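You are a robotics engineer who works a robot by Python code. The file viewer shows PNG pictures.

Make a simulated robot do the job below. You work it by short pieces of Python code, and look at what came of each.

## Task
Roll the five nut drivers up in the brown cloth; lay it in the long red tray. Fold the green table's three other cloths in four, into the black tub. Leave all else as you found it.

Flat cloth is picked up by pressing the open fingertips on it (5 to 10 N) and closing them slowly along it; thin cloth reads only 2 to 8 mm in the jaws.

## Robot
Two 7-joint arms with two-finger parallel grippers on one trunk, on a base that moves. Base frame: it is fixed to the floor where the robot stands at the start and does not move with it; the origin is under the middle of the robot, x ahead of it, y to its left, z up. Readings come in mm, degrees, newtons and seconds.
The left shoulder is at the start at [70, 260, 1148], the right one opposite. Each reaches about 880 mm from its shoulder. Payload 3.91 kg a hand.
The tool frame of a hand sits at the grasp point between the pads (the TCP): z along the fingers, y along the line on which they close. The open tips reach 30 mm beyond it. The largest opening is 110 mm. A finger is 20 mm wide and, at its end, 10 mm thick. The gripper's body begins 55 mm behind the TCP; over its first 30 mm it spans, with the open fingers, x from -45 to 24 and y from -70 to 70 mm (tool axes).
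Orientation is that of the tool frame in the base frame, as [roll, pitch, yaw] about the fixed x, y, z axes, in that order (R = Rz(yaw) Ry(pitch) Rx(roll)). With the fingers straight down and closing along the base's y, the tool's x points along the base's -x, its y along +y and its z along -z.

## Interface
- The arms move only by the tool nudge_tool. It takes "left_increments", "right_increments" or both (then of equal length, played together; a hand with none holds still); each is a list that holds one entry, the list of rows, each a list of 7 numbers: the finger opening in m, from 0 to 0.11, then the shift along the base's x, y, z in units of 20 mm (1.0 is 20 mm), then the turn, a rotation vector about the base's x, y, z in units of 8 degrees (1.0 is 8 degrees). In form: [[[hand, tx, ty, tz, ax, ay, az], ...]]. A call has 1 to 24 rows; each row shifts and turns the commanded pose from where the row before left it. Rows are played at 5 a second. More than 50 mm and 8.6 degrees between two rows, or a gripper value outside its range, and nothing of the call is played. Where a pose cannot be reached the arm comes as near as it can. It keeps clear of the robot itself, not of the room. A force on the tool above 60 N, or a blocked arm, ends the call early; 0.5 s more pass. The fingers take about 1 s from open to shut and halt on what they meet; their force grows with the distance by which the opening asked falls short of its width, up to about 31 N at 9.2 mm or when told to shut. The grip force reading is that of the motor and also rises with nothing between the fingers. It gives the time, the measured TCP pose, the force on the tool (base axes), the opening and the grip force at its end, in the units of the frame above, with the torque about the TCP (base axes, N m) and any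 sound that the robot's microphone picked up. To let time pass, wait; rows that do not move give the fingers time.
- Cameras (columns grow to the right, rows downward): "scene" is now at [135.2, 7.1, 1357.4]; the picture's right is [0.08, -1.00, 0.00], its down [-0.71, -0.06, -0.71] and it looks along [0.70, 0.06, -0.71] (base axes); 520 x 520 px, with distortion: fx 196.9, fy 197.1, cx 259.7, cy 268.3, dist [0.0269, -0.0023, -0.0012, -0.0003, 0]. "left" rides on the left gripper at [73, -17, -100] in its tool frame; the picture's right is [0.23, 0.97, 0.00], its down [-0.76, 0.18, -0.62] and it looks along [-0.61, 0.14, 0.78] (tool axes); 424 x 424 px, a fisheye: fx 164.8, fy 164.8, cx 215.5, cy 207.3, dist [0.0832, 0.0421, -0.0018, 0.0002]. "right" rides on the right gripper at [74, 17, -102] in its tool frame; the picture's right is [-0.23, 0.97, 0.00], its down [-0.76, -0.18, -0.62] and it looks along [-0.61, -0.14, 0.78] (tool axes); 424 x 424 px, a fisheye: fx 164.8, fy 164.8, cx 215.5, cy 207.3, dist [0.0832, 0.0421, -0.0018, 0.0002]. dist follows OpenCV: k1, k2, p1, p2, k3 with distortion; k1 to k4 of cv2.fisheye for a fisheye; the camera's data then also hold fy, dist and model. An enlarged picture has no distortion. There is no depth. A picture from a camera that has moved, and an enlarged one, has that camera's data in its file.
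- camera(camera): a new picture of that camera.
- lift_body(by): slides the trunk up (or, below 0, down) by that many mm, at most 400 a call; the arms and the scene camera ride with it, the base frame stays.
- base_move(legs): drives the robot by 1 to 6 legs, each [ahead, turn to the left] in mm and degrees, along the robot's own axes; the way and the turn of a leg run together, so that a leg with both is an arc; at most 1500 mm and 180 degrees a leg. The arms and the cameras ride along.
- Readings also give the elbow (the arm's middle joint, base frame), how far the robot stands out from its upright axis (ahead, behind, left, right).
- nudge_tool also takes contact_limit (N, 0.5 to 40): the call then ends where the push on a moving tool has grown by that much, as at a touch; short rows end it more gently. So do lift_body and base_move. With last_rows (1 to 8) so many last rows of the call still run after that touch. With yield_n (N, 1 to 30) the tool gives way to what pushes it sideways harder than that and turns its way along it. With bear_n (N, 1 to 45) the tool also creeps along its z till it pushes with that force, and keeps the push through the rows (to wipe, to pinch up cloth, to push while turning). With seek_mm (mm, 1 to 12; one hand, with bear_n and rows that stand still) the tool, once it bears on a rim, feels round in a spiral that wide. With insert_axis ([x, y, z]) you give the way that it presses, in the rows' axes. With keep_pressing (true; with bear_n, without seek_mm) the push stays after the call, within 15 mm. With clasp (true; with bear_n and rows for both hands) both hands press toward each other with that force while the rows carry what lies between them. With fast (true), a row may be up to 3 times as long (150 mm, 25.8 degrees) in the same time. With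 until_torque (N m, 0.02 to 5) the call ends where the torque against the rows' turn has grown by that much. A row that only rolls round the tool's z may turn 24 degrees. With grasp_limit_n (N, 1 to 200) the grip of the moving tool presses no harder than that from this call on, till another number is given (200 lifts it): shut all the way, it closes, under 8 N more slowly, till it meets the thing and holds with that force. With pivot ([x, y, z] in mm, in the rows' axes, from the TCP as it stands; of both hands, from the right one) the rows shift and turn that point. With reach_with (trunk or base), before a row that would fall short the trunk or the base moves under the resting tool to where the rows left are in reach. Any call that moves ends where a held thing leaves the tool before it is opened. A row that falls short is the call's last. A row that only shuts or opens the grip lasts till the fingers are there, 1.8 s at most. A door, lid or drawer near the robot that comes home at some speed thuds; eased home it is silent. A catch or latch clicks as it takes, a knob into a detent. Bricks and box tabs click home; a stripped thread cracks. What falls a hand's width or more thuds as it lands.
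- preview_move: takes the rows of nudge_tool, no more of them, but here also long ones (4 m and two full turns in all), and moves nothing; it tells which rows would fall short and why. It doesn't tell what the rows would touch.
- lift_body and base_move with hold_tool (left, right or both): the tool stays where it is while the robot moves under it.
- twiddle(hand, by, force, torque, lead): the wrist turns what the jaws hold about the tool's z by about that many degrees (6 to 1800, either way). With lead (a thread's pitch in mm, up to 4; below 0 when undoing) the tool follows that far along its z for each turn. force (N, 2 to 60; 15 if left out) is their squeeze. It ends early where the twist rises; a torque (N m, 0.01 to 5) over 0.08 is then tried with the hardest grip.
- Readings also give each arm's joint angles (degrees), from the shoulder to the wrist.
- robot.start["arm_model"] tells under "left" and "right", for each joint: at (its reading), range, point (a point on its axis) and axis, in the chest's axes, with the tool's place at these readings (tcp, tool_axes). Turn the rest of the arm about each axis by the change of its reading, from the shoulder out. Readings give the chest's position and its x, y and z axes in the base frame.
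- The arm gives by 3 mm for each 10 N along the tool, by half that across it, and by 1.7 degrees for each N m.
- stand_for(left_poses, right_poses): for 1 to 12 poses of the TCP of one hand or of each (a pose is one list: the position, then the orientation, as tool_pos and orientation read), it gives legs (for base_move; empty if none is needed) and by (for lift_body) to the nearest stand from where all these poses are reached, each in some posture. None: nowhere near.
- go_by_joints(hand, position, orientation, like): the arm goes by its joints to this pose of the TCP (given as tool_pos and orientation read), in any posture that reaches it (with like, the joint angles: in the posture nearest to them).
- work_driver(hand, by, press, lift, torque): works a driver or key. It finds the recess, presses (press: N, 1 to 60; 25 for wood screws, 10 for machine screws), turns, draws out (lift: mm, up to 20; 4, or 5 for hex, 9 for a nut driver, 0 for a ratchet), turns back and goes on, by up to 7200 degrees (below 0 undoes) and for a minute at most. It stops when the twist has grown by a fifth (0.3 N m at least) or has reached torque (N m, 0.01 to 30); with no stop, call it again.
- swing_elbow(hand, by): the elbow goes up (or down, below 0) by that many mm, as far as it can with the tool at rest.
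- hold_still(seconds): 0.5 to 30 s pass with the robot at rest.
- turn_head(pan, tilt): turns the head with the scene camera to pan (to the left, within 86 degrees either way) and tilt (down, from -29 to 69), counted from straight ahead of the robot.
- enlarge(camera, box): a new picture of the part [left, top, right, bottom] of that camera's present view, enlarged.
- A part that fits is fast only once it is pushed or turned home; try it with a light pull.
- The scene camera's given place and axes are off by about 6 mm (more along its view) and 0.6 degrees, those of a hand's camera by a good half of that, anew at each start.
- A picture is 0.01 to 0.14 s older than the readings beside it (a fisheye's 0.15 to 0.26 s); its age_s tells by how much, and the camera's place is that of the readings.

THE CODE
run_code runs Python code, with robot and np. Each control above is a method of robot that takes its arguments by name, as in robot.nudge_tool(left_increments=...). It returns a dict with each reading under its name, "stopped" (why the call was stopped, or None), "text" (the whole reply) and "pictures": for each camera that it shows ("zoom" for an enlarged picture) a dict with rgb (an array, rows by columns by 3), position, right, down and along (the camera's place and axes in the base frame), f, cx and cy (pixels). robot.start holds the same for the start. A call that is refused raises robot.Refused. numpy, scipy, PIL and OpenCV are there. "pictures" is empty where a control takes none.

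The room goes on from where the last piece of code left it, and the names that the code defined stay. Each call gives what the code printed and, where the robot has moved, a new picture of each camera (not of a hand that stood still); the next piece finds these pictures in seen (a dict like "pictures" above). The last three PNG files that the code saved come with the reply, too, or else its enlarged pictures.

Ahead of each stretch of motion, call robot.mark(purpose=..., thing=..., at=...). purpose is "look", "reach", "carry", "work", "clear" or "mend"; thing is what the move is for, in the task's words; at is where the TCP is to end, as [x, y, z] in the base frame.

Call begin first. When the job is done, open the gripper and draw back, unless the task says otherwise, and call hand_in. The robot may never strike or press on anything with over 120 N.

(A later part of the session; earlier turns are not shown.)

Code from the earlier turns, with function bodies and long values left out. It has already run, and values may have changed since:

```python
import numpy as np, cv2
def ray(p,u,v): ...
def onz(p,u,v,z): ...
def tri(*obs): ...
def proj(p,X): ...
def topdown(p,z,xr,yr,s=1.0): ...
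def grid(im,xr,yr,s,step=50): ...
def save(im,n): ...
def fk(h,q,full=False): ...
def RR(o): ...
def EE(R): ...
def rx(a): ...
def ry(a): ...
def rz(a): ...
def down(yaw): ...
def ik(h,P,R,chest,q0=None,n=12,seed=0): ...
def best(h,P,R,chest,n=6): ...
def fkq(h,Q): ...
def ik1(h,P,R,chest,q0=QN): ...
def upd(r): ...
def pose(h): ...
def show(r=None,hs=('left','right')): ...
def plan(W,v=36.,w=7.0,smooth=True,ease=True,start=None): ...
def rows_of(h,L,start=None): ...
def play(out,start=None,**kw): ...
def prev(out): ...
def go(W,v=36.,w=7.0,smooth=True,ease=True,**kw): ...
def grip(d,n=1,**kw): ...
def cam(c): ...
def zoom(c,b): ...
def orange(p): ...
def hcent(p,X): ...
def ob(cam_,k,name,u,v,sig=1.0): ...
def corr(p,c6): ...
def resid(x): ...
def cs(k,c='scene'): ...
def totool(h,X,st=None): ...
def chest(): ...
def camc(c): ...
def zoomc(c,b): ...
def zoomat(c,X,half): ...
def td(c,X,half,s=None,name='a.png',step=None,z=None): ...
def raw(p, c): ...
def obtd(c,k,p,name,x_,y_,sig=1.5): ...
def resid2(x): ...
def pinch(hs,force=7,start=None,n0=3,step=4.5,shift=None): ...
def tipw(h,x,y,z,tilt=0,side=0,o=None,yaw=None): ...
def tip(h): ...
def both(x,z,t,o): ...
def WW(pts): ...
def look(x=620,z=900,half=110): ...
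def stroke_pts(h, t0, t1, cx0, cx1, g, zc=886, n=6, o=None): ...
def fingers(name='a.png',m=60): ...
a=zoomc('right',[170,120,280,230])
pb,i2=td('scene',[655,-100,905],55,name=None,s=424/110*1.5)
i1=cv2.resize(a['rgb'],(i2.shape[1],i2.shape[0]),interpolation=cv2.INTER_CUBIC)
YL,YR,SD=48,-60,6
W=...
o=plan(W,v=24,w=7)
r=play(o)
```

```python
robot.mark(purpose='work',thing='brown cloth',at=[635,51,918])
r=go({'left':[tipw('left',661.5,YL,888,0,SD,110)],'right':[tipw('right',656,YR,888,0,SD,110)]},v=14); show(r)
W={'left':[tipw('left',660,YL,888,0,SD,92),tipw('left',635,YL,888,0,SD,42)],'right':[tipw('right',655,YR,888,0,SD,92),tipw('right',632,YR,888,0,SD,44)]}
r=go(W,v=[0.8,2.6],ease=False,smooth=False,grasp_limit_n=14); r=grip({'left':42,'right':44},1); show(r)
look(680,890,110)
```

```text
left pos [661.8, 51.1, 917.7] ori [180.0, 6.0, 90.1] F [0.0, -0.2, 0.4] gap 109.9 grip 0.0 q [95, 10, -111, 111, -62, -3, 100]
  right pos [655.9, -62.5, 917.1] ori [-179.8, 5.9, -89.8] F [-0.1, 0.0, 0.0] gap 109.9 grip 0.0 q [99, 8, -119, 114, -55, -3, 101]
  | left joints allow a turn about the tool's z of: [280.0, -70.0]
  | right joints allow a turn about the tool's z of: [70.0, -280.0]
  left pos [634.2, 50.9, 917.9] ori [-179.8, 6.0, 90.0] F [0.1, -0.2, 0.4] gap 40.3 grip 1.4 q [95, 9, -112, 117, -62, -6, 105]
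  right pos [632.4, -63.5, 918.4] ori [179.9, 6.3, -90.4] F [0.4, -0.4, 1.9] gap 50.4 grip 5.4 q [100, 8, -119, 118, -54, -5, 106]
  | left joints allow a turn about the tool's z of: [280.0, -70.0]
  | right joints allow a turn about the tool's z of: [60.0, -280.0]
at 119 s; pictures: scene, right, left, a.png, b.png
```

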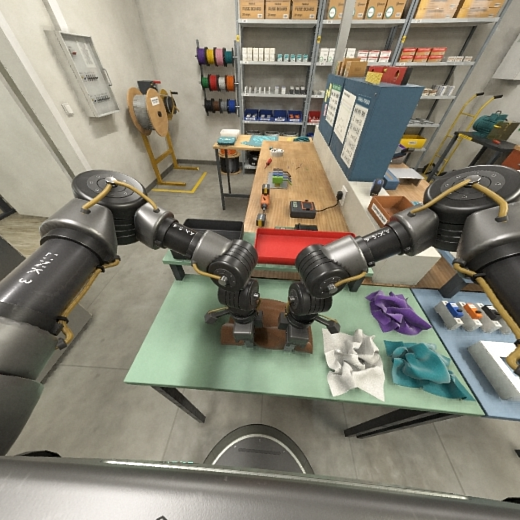

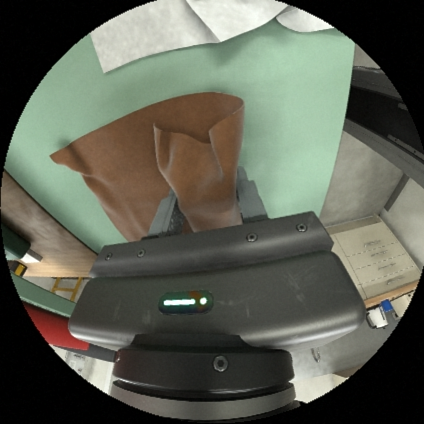

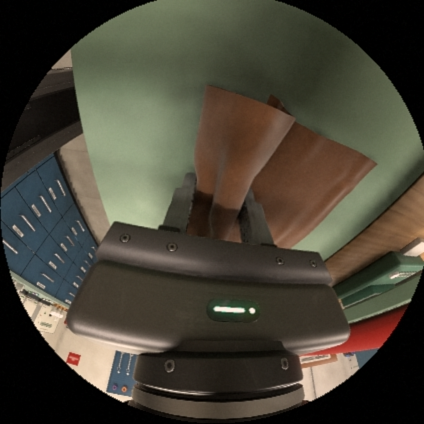

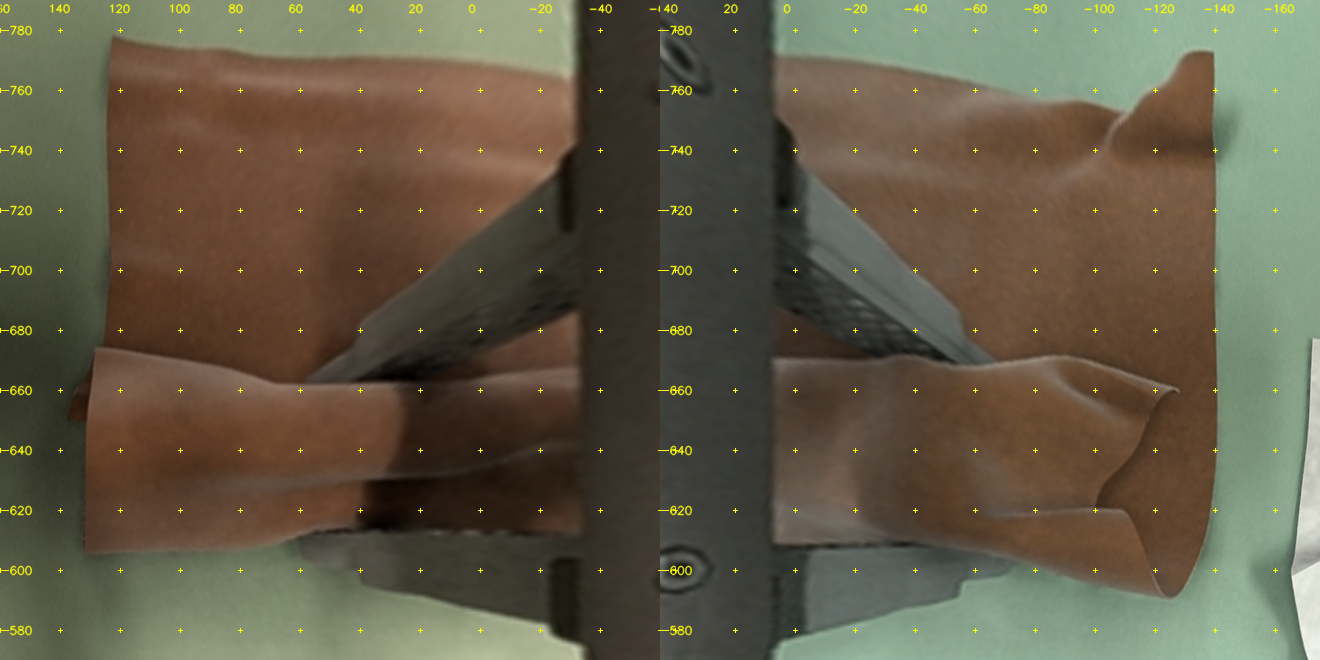

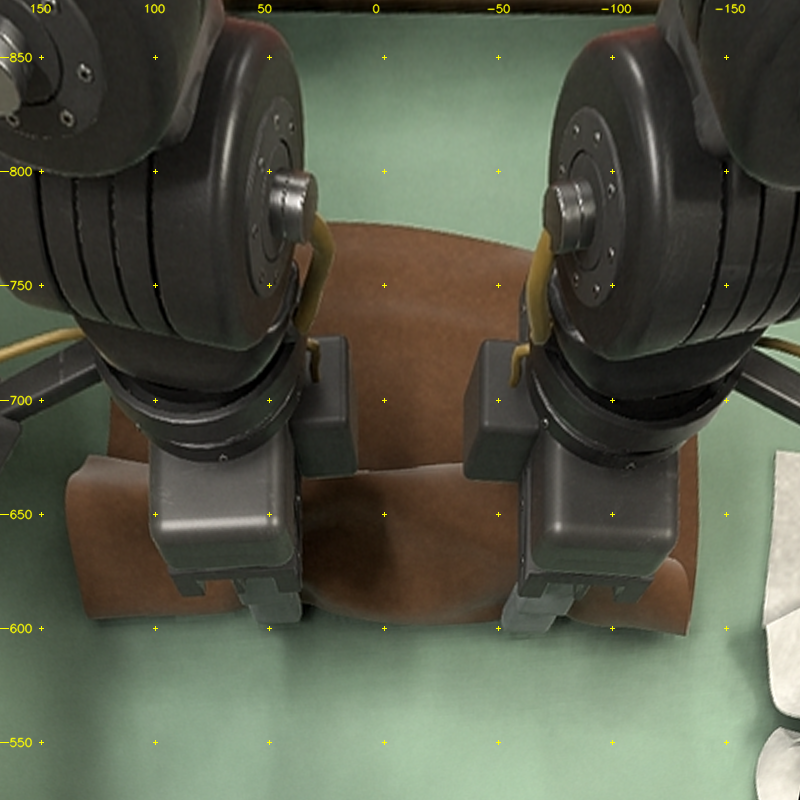

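```python
robot.mark(purpose='work',thing='brown cloth',at=[585,51,918])
W={'left':[tipw('left',585,YL,888,0,SD,38)],'right':[tipw('right',585,YR,888,0,SD,44)]}
r=go(W,v=8); show(r)
look(650,890,110)
```

```text
left pos [585.6, 50.4, 917.7] ori [179.9, 6.0, 90.0] F [0.4, 0.0, 0.1] gap 38.6 grip 0.6 q [94, 6, -111, 126, -64, -11, 116]
  right pos [585.0, -63.4, 917.9] ori [-179.9, 5.8, -89.9] F [0.3, -0.2, 0.7] gap 44.4 grip 1.6 q [99, 6, -118, 127, -56, -11, 115]
  | left joints allow a turn about the tool's z of: [290.0, -50.0]
  | right joints allow a turn about the tool's z of: [50.0, -290.0]
at 121 s; pictures: scene, right, left, a.png, b.png
```

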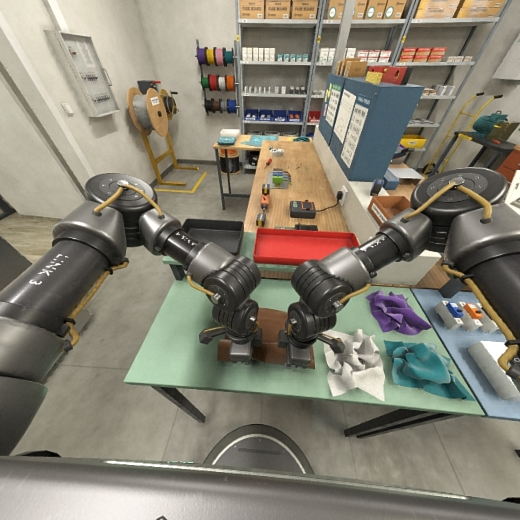

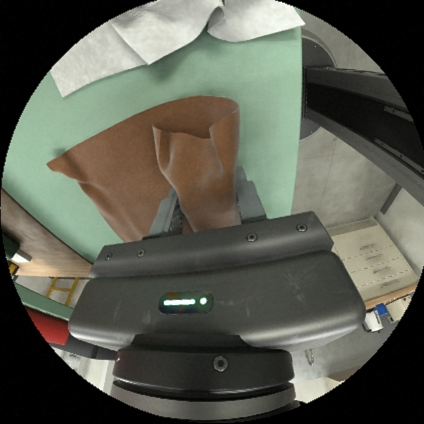

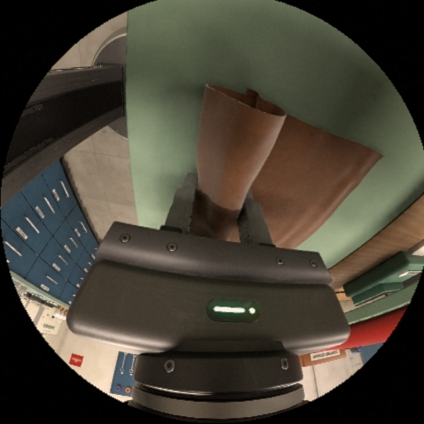

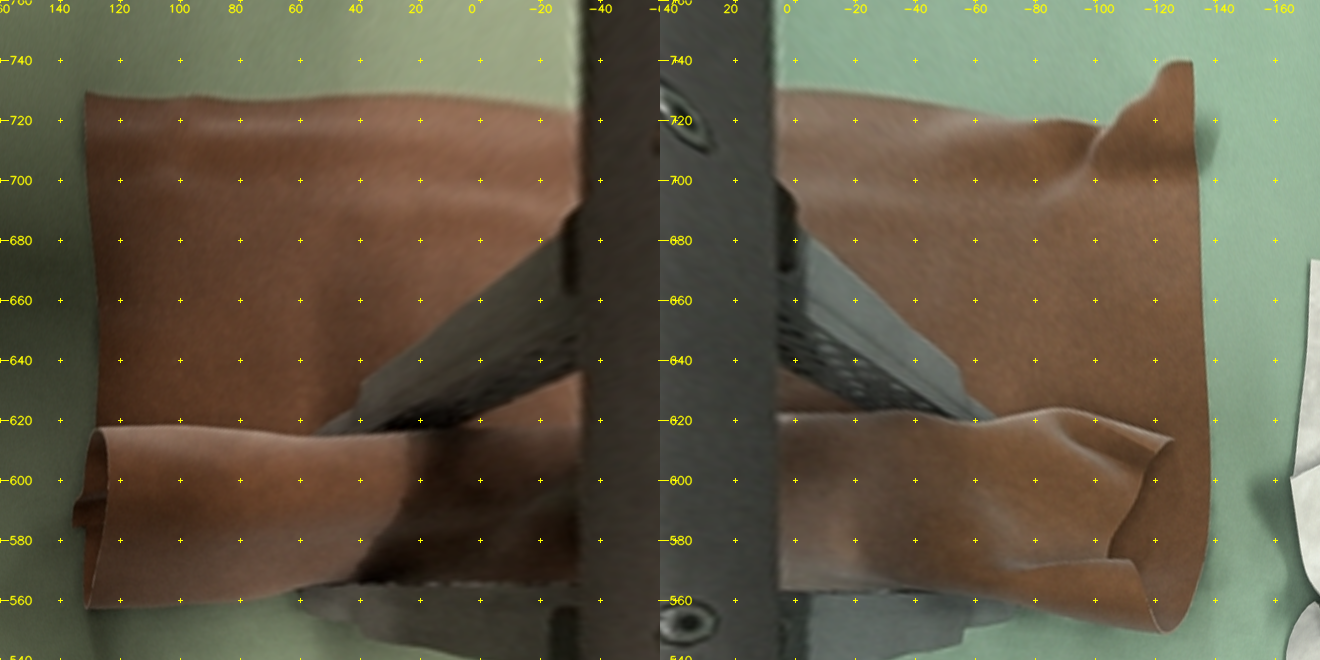

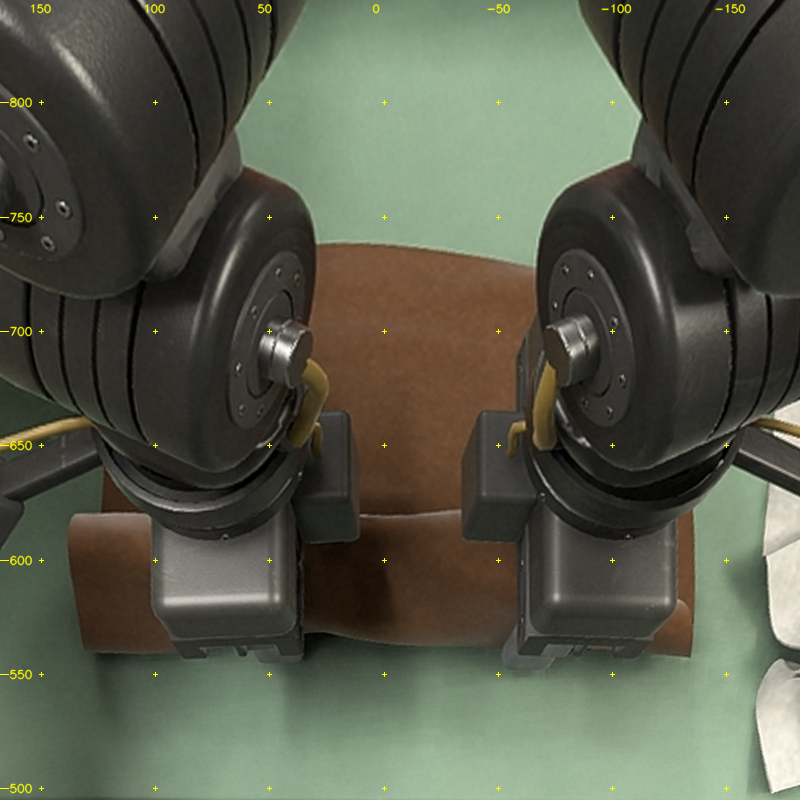

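```python
robot.mark(purpose='clear',thing='brown cloth',at=[592,51,965])
W={'left':[tipw('left',594,YL,889,0,SD,68),tipw('left',594,YL,938,0,SD,70)],'right':[tipw('right',594,YR,889,0,SD,72),tipw('right',594,YR,938,0,SD,74)]}
r=go(W,v=[2.5,20],smooth=False,grasp_limit_n=200); show(r)
look(630,895,110)
zl=zoomc('left',[150,60,320,230]); zr=zoomc('right',[110,60,280,230]); save(cv2.resize(np.hstack([zl['rgb'],zr['rgb']]),None,fx=1.5,fy=1.5,interpolation=cv2.INTER_CUBIC),'c.png')
```

```text
left pos [593.9, 51.3, 967.8] ori [179.9, 6.0, 90.0] F [-0.3, -0.2, -0.1] gap 68.4 grip 0.1 q [101, 8, -107, 128, -65, -3, 118]
  right pos [593.4, -63.1, 967.4] ori [-180.0, 5.8, -89.9] F [0.0, 0.0, -0.3] gap 72.2 grip 0.1 q [106, 7, -114, 129, -57, -3, 117]
  | left joints allow a turn about the tool's z of: [290.0, -50.0]
  | right joints allow a turn about the tool's z of: [50.0, -290.0]
at 122 s; pictures: scene, right, left, a.png, b.png, c.png
```

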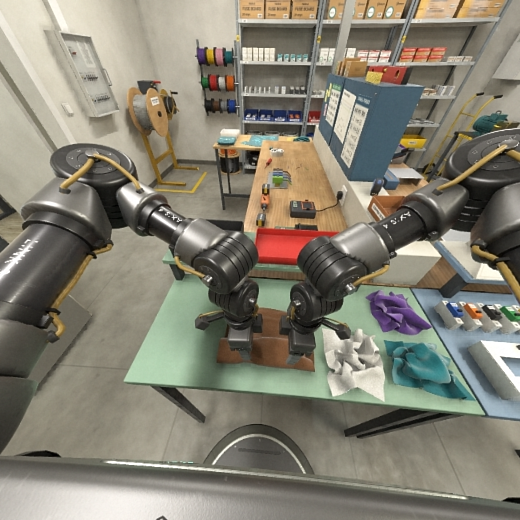

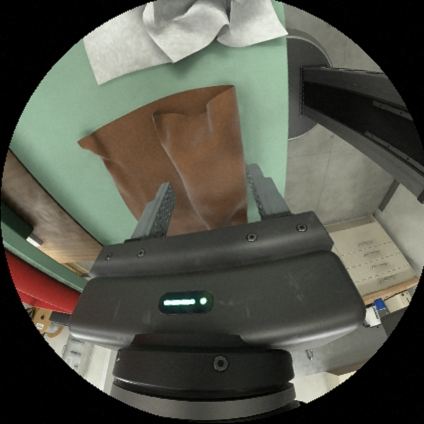

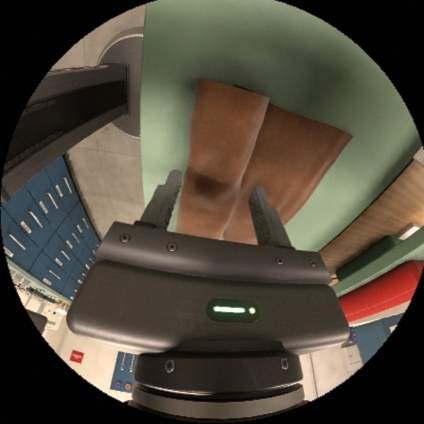

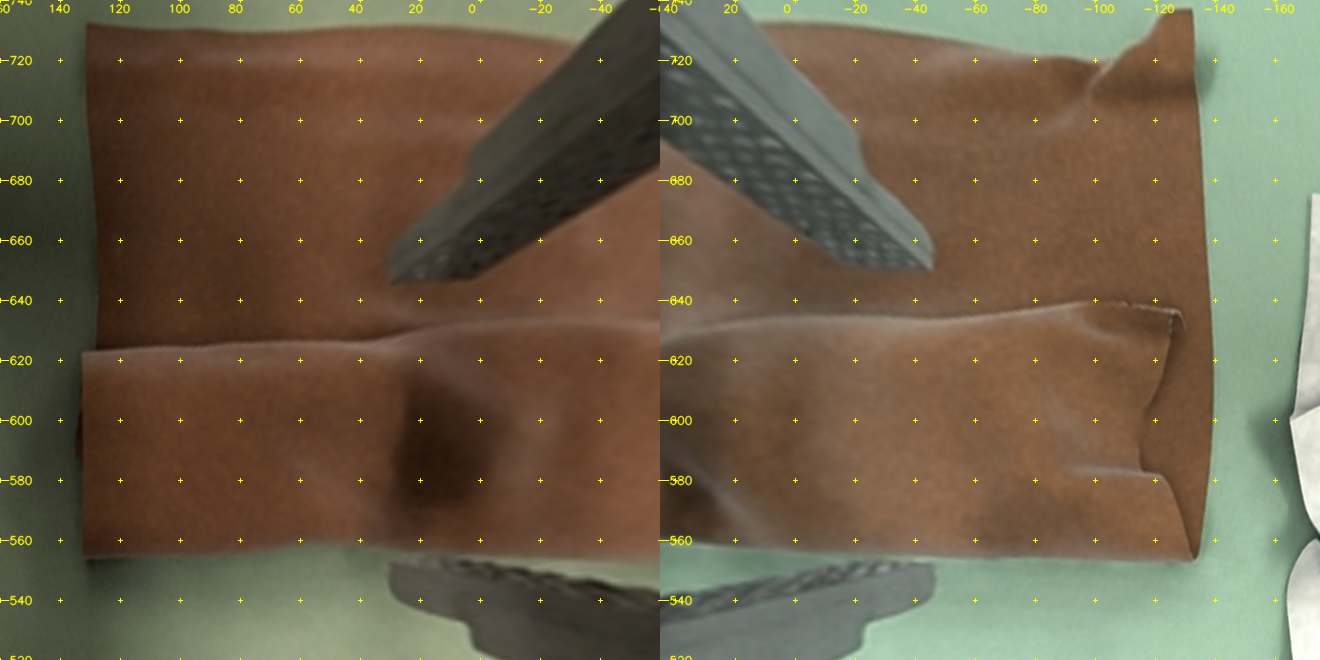

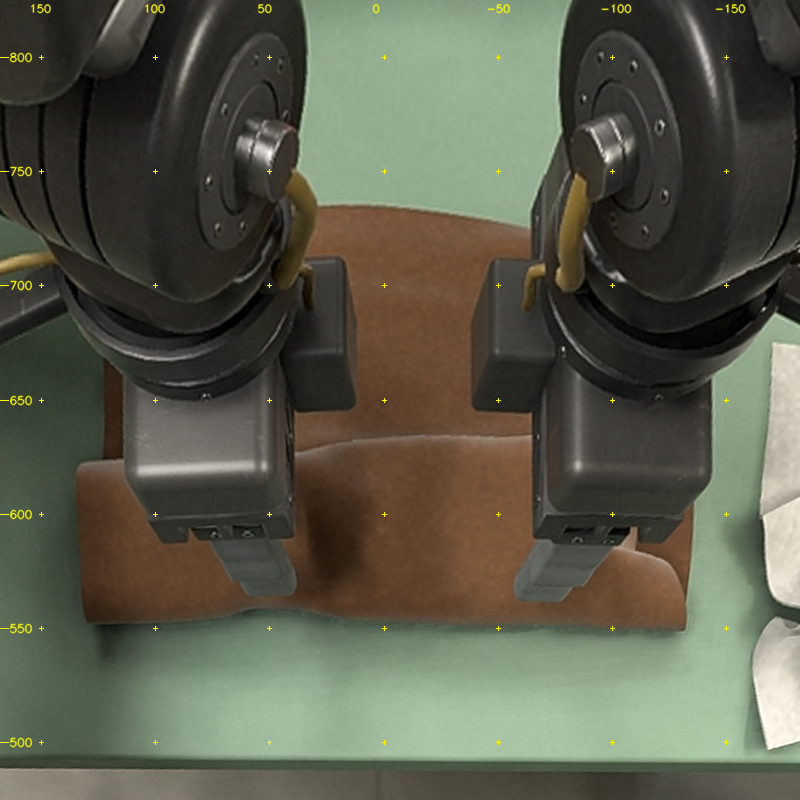

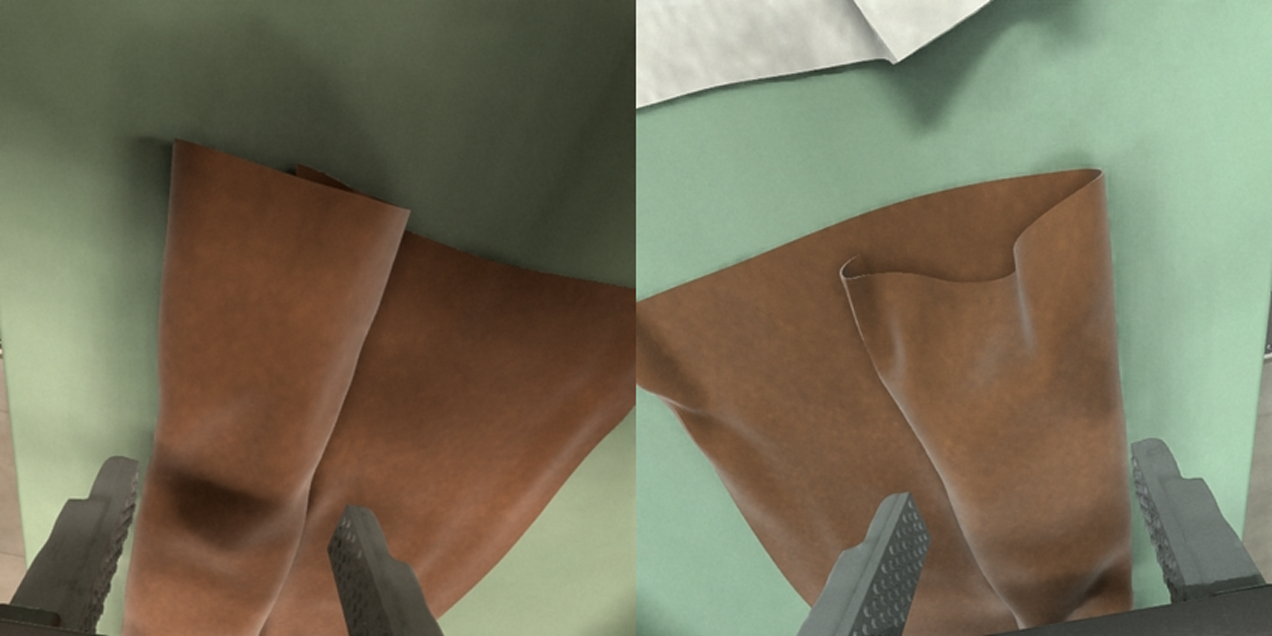

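```python
def tread(n=8,step=8.4,force=2.5,o=16):
    rows=[[o/1000,0,0,0,0,0,0]]*3+[[o/1000,0.22,0,0,0,0,0]]+[[o/1000,step/20,0,0,0,0,0]]*n+[[o/1000,0.22,0,0,0,0,0]]
    return upd(robot.nudge_tool(left_increments=[rows],right_increments=[rows],bear_n=force))
robot.mark(purpose='work',thing='brown cloth',at=[660,54,940])
YL,YR=50,-60
W={'left':[tipw('left',584,YL,934,0,SD,20),tipw('left',580,YL,921,0,SD,16)],'right':[tipw('right',584,YR,932,0,SD,20),tipw('right',580,YR,916,0,SD,16)]}
r=go(W,v=[4,7]); show(r)
r=tread(); show(r)
look(650,895,110)
zl=zoomc('left',[150,60,320,230]); zr=zoomc('right',[110,60,280,230]); save(cv2.resize(np.hstack([zl['rgb'],zr['rgb']]),None,fx=1.5,fy=1.5,interpolation=cv2.INTER_CUBIC),'c.png')
```

```text
left pos [580.5, 53.5, 951.1] ori [-180.0, 6.0, 90.0] F [-0.1, -0.1, 0.2] gap 16.3 grip 0.1 q [98, 7, -108, 130, -65, -7, 120]
  right pos [580.1, -63.4, 945.4] ori [179.9, 6.4, -89.9] F [0.0, 0.1, -0.1] gap 16.3 grip 0.1 q [103, 6, -116, 130, -57, -8, 118]
  | left joints allow a turn about the tool's z of: [290.0, -50.0]
  | right joints allow a turn about the tool's z of: [50.0, -290.0]
  left pos [656.3, 52.7, 944.0] ori [-180.0, 5.9, 90.0] F [-0.3, 0.8, 2.5] gap 16.3 grip 0.1 q [97, 10, -109, 114, -65, -1, 102]
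  right pos [655.7, -62.1, 936.6] ori [179.9, 6.4, -89.9] F [-0.4, 0.1, 0.3] gap 16.3 grip 0.1 q [101, 9, -116, 115, -56, -1, 102]
  | left joints allow a turn about the tool's z of: [280.0, -70.0]
  | right joints allow a turn about the tool's z of: [70.0, -280.0]
at 127 s; pictures: scene, right, left, a.png, b.png, c.png
```

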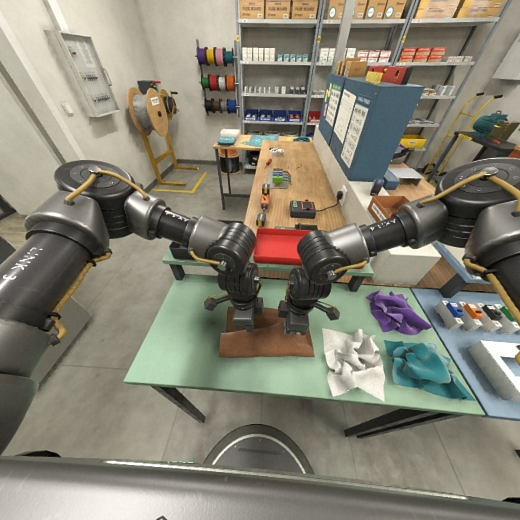

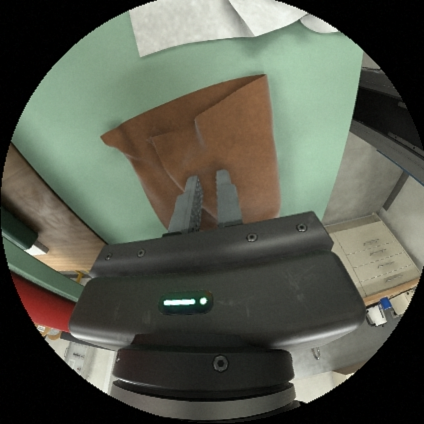

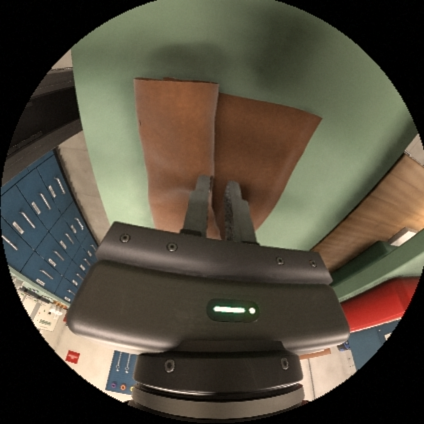

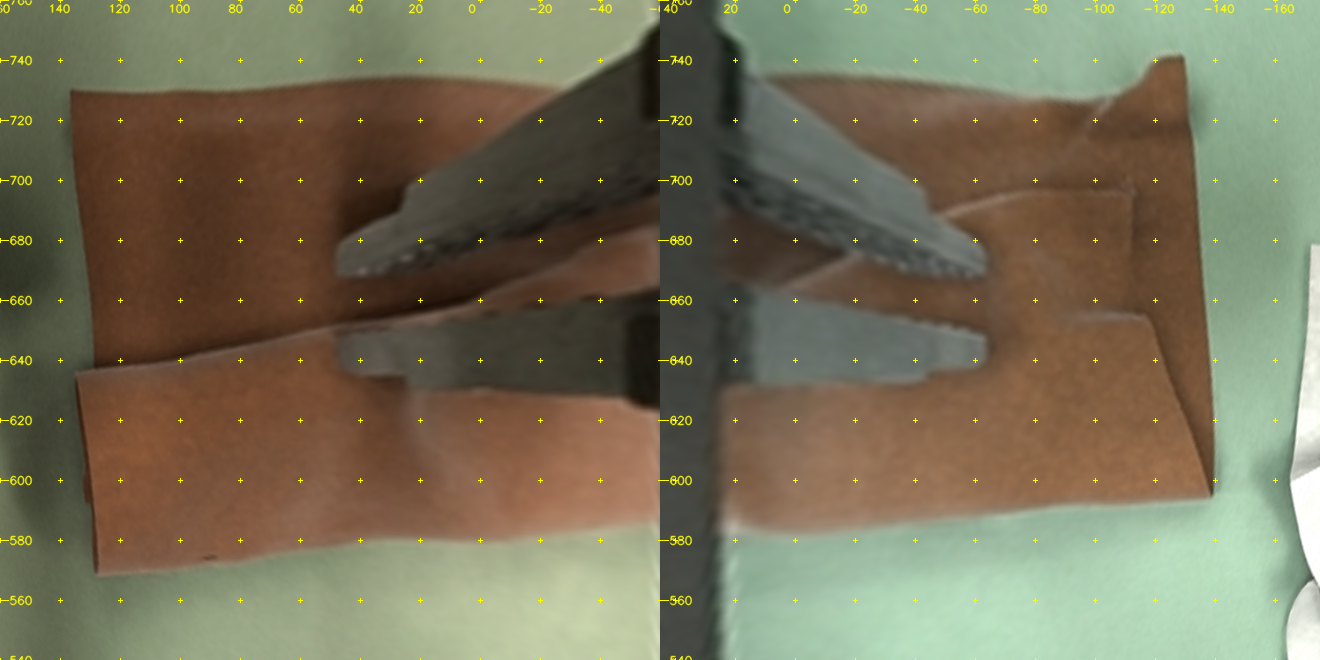

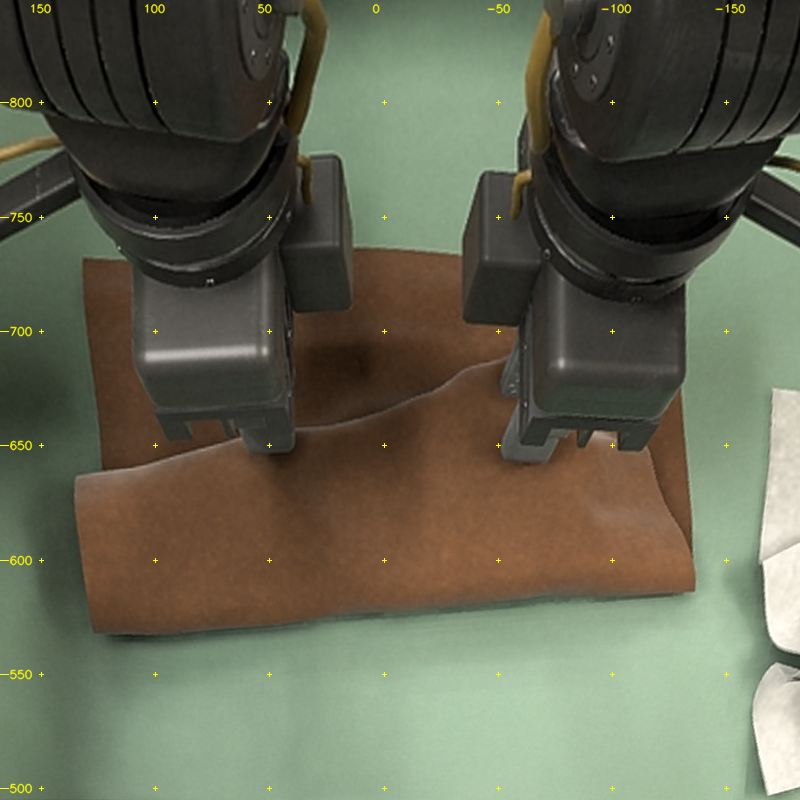

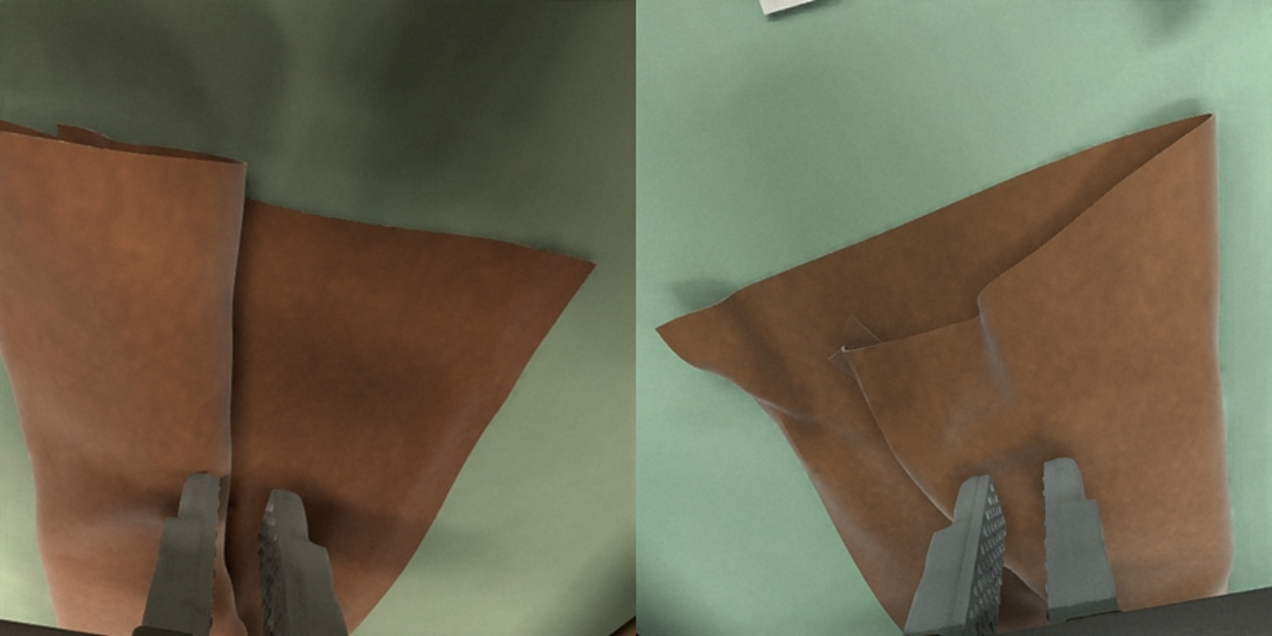

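```python
robot.mark(purpose='mend',thing='brown cloth',at=[598,-62,936])
rows=[[0.016,0,0,0,0,0,0]]*1+[[0.016,-0.22,0,0,0,0,0]]+[[0.016,-0.42,0,0,0,0,0]]*6+[[0.016,-0.22,0,0,0,0,0]]
r=upd(robot.nudge_tool(right_increments=[rows],bear_n=2.5)); show(r)
robot.mark(purpose='reach',thing='brown cloth',at=[716,90,935])
pl,_=pose('left'); pr,_=pose('right')
W={'left':[(pl+[3,2,22],None,18),tipw('left',700,85,935,0,0,21),tipw('left',716,90,908,0,0,21)],'right':[(pr+[0,0,26],None,18),tipw('right',690,-80,938,0,0,21),tipw('right',712,-84,908,0,0,21)]}
r=go(W,v=[18,30,20]); show(r)
look(660,890,110)
p1,i1=td('left',[720,90,881],50,name=None,s=6); p2,i2=td('right',[715,-95,881],50,name=None,s=6); save(np.hstack([i1,i2]),'c.png')
```

```text
left pos [655.8, 52.5, 942.7] ori [179.9, 6.0, 90.0] F [-0.4, -0.1, -0.2] gap 16.3 grip 0.1 q [97, 10, -109, 114, -65, -1, 102]
  right pos [597.1, -61.6, 934.0] ori [179.9, 6.3, -90.1] F [0.0, 0.1, 0.0] gap 15.6 grip 0.0 q [100, 7, -115, 126, -58, -7, 114]
  | right joints allow a turn about the tool's z of: [50.0, -280.0]
  left pos [716.3, 90.2, 937.8] ori [-179.9, 0.1, 90.1] F [-0.1, 0.2, -0.1] gap 19.4 grip 0.0 q [98, 11, -112, 102, -67, 3, 90]
  right pos [711.9, -84.1, 937.7] ori [179.9, 0.0, -90.0] F [0.0, 0.0, 0.1] gap 21.6 grip 0.1 q [103, 8, -119, 103, -60, 6, 93]
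  | left joints allow a turn about the tool's z of: [270.0, -80.0]
  | right joints allow a turn about the tool's z of: [80.0, -270.0]
at 131 s; pictures: scene, right, left, a.png, b.png, c.png
```

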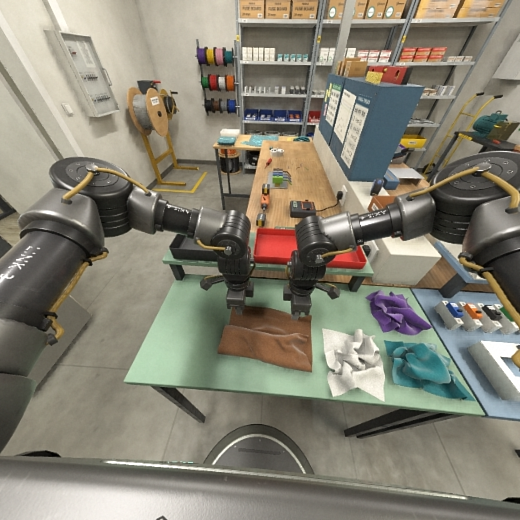

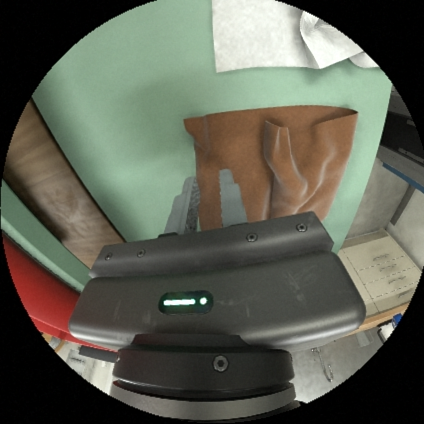

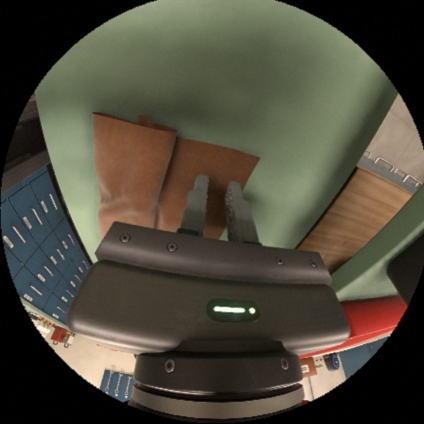

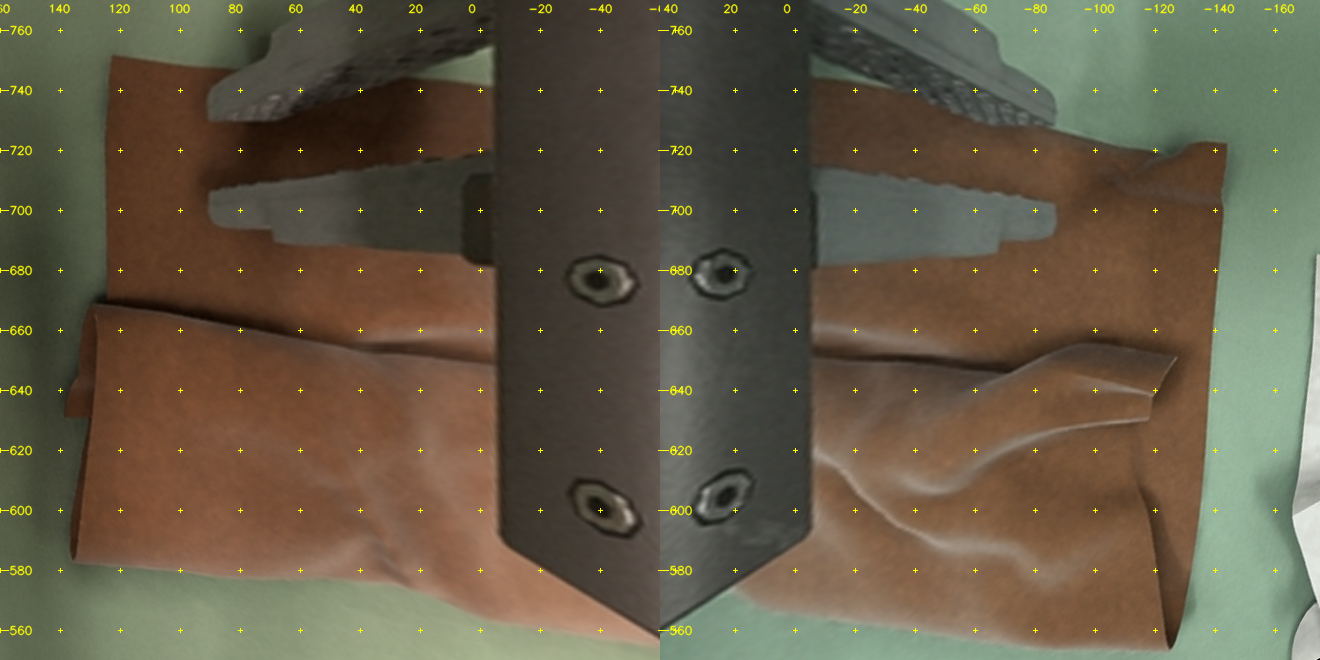

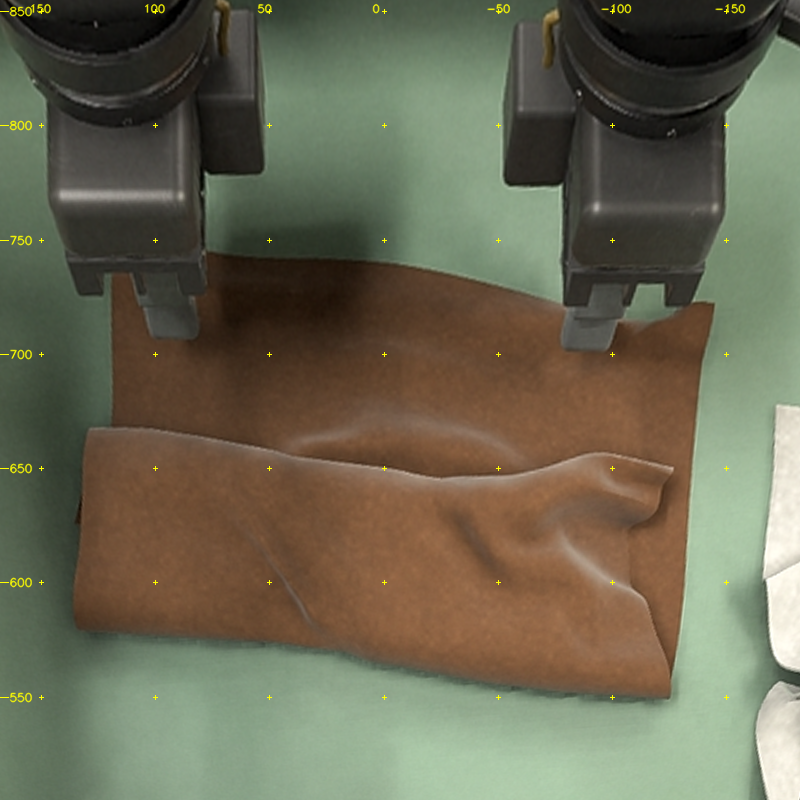

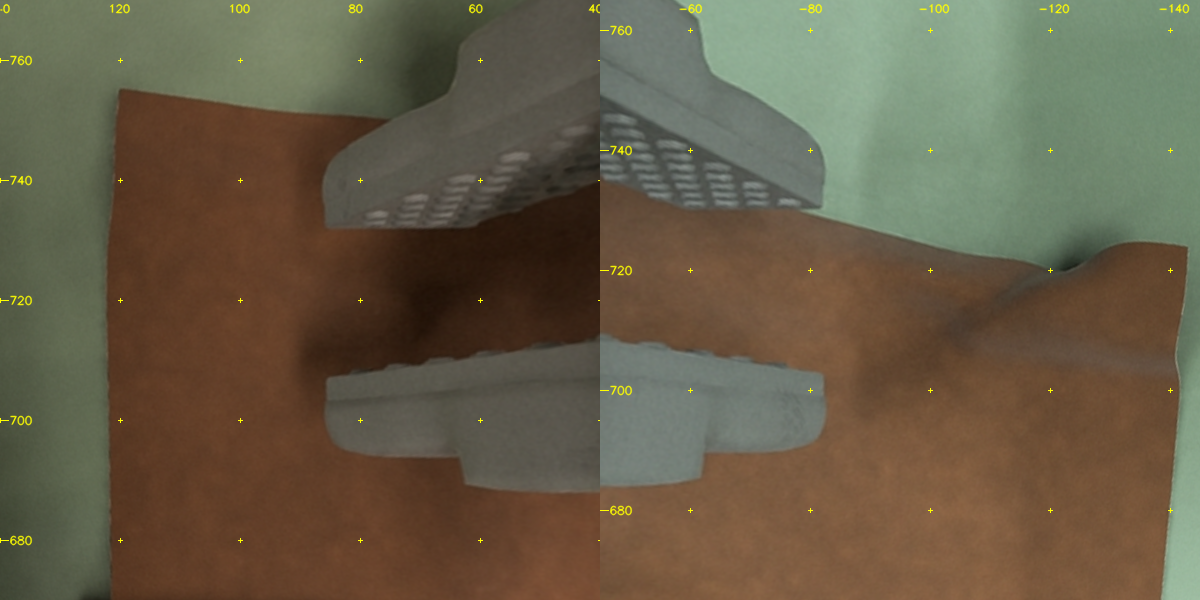

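```python
robot.mark(purpose='mend',thing='brown cloth',at=[585,51,918])
YL,YR=48,-60
W={'left':[tipw('left',700,84,930,0,1,45),tipw('left',630,YL+4,932,0,SD,110),tipw('left',617,YL,912,0,SD,110),tipw('left',617,YL,888,0,SD,110)],
   'right':[tipw('right',695,-80,930,0,1,45),tipw('right',618,YR-3,932,0,SD,110),tipw('right',604,YR,912,0,SD,110),tipw('right',604,YR,888,0,SD,110)]}
r=go(W,v=[20,20,14,12]); show(r)
W={'left':[tipw('left',618,YL,888,0,SD,88),tipw('left',600,YL,888,0,SD,39)],'right':[tipw('right',610,YR,888,0,SD,88),tipw('right',597,YR,888,0,SD,41)]}
o=plan(W,v=[3,1.8],ease=False,smooth=False); print(len(o['left'])); r=play(o); show(r)
W={'left':[tipw('left',578,YL,888,0,SD,39)],'right':[tipw('right',577,YR,888,0,SD,41)]}
r=go(W,v=7); show(r)
look(630,890,110)
```

```text
left pos [617.0, 51.3, 918.1] ori [-179.9, 5.8, 90.2] F [-0.3, 0.2, 0.1] gap 109.9 grip 0.0 q [93, 9, -110, 120, -65, -8, 109]
  right pos [603.3, -63.1, 917.7] ori [-179.6, 5.9, -89.9] F [-0.2, 0.1, -0.1] gap 109.9 grip 0.0 q [98, 7, -117, 124, -58, -9, 111]
  | left joints allow a turn about the tool's z of: [280.0, -60.0]
  | right joints allow a turn about the tool's z of: [60.0, -280.0]
13
  left pos [600.4, 51.0, 917.4] ori [179.8, 6.0, 89.7] F [0.5, -0.5, 0.6] gap 39.1 grip 0.2 q [93, 8, -109, 123, -66, -10, 112]
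  right pos [598.1, -63.3, 917.6] ori [179.9, 5.9, -89.8] F [0.7, 0.2, 0.5] gap 41.3 grip 1.0 q [98, 7, -116, 124, -58, -9, 112]
  | left joints allow a turn about the tool's z of: [280.0, -60.0]
  | right joints allow a turn about the tool's z of: [60.0, -280.0]
STOPPED: stopped in row 5 (right hand): the held thing left the tool; the commanded pose is now the measured one
  left pos [577.4, 51.0, 918.4] ori [179.8, 6.0, 90.2] F [0.3, -0.2, -0.1] gap 38.9 grip 0.3 q [93, 6, -110, 127, -66, -12, 118]
  right pos [576.5, -63.2, 918.2] ori [179.9, 6.3, -90.3] F [0.5, 0.0, 0.1] gap 41.3 grip 0.5 q [98, 6, -116, 128, -58, -12, 117]
  | left joints allow a turn about the tool's z of: [290.0, -50.0]
  | right joints allow a turn about the tool's z of: [50.0, -290.0]
  | stopped in row 5 (right hand): the held thing left the tool; the commanded pose is now the measured one
at 139 s; pictures: scene, right, left, a.png, b.png
```

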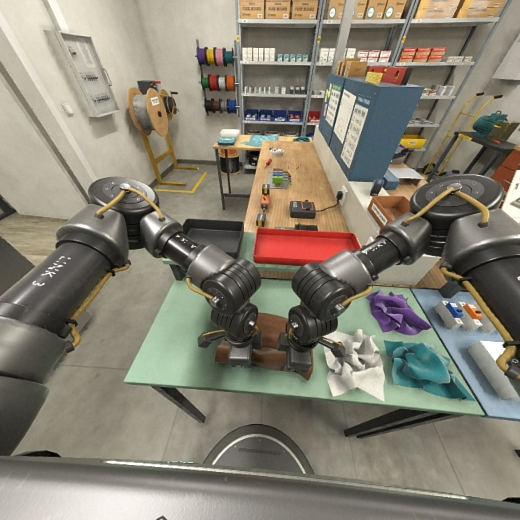

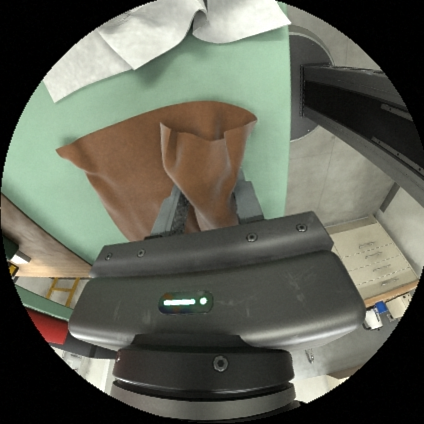

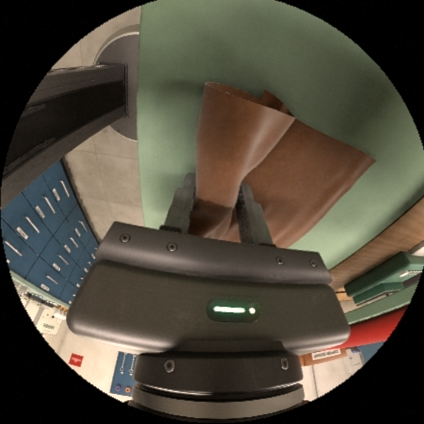

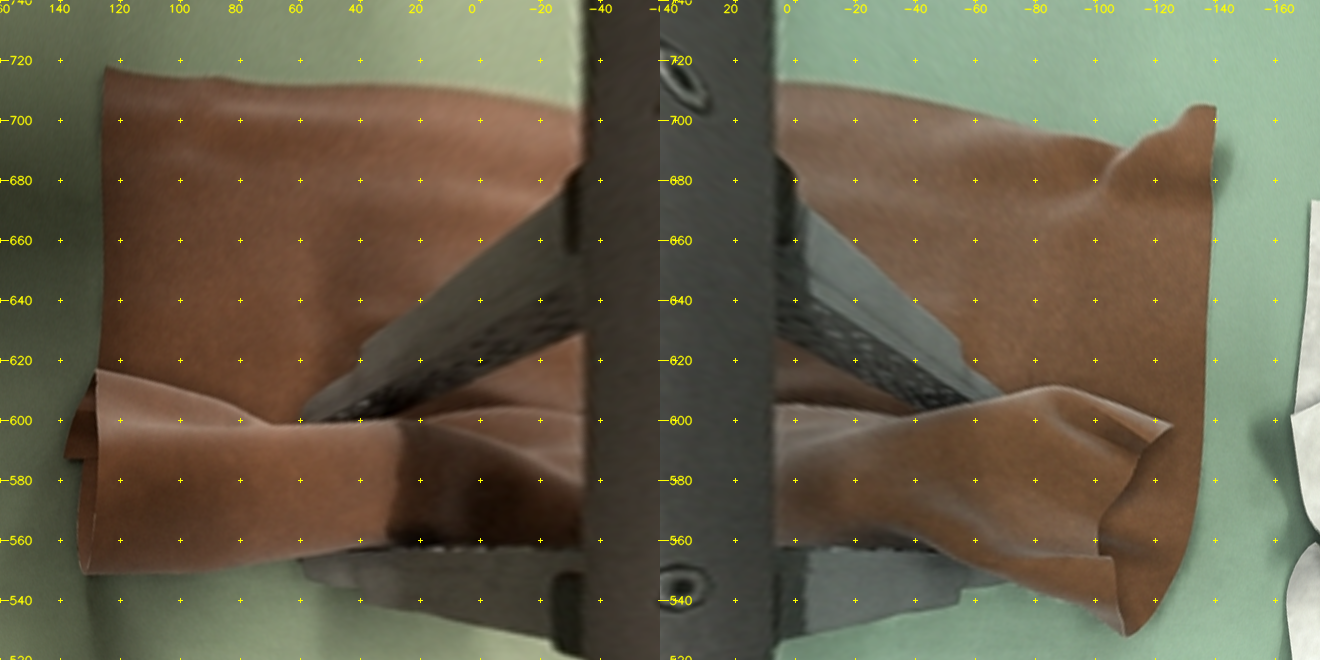

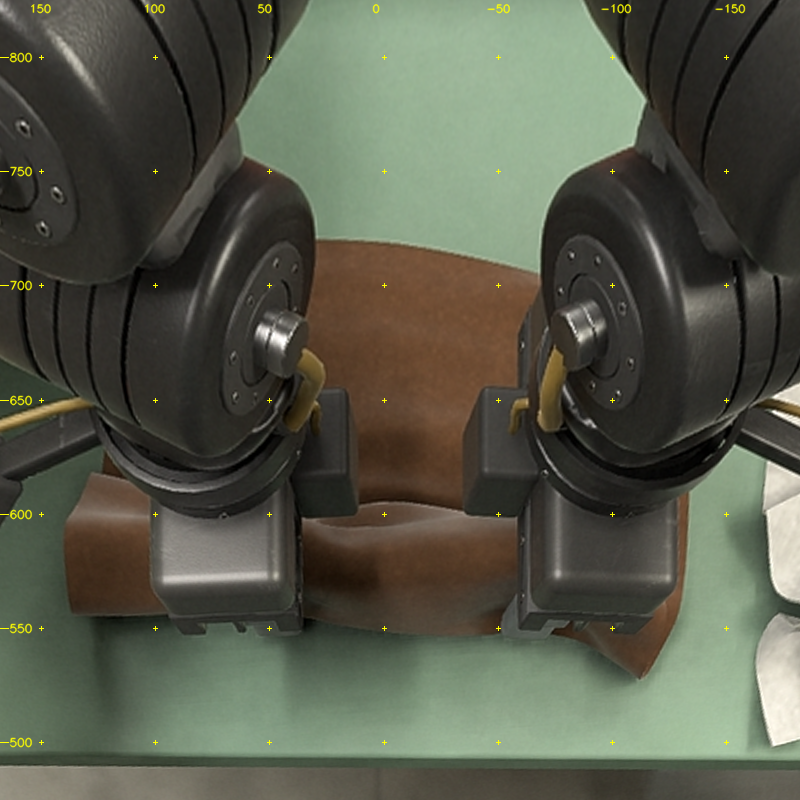

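```python
robot.mark(purpose='reach',thing='brown cloth',at=[704,88,935])
W={'left':[tipw('left',578,YL,889,0,SD,56),tipw('left',578,YL,940,0,SD,60),tipw('left',690,82,940,0,0,21),tipw('left',703,88,908,0,0,21)],
   'right':[tipw('right',576,YR,889,0,SD,58),tipw('right',576,YR,940,0,SD,62),tipw('right',675,-76,940,0,0,21),tipw('right',686,-80,908,0,0,21)]}
r=go(W,v=[0.6,16,32,20]); show(r)
look(630,890,110)
p1,i1=td('left',[705,90,881],50,name=None,s=6); p2,i2=td('right',[695,-95,881],50,name=None,s=6); save(np.hstack([i1,i2]),'c.png')
```

```text
left pos [703.0, 88.7, 937.6] ori [180.0, 0.2, 89.9] F [0.0, 0.2, 0.1] gap 21.1 grip 0.0 q [98, 11, -112, 105, -67, 2, 93]
  right pos [686.2, -80.6, 938.1] ori [-180.0, 0.2, -90.0] F [-0.2, 0.3, 0.1] gap 21.4 grip 0.0 q [102, 8, -118, 108, -61, 3, 98]
  | left joints allow a turn about the tool's z of: [270.0, -80.0]
  | right joints allow a turn about the tool's z of: [70.0, -280.0]
at 142 s; pictures: scene, right, left, a.png, b.png, c.png
```

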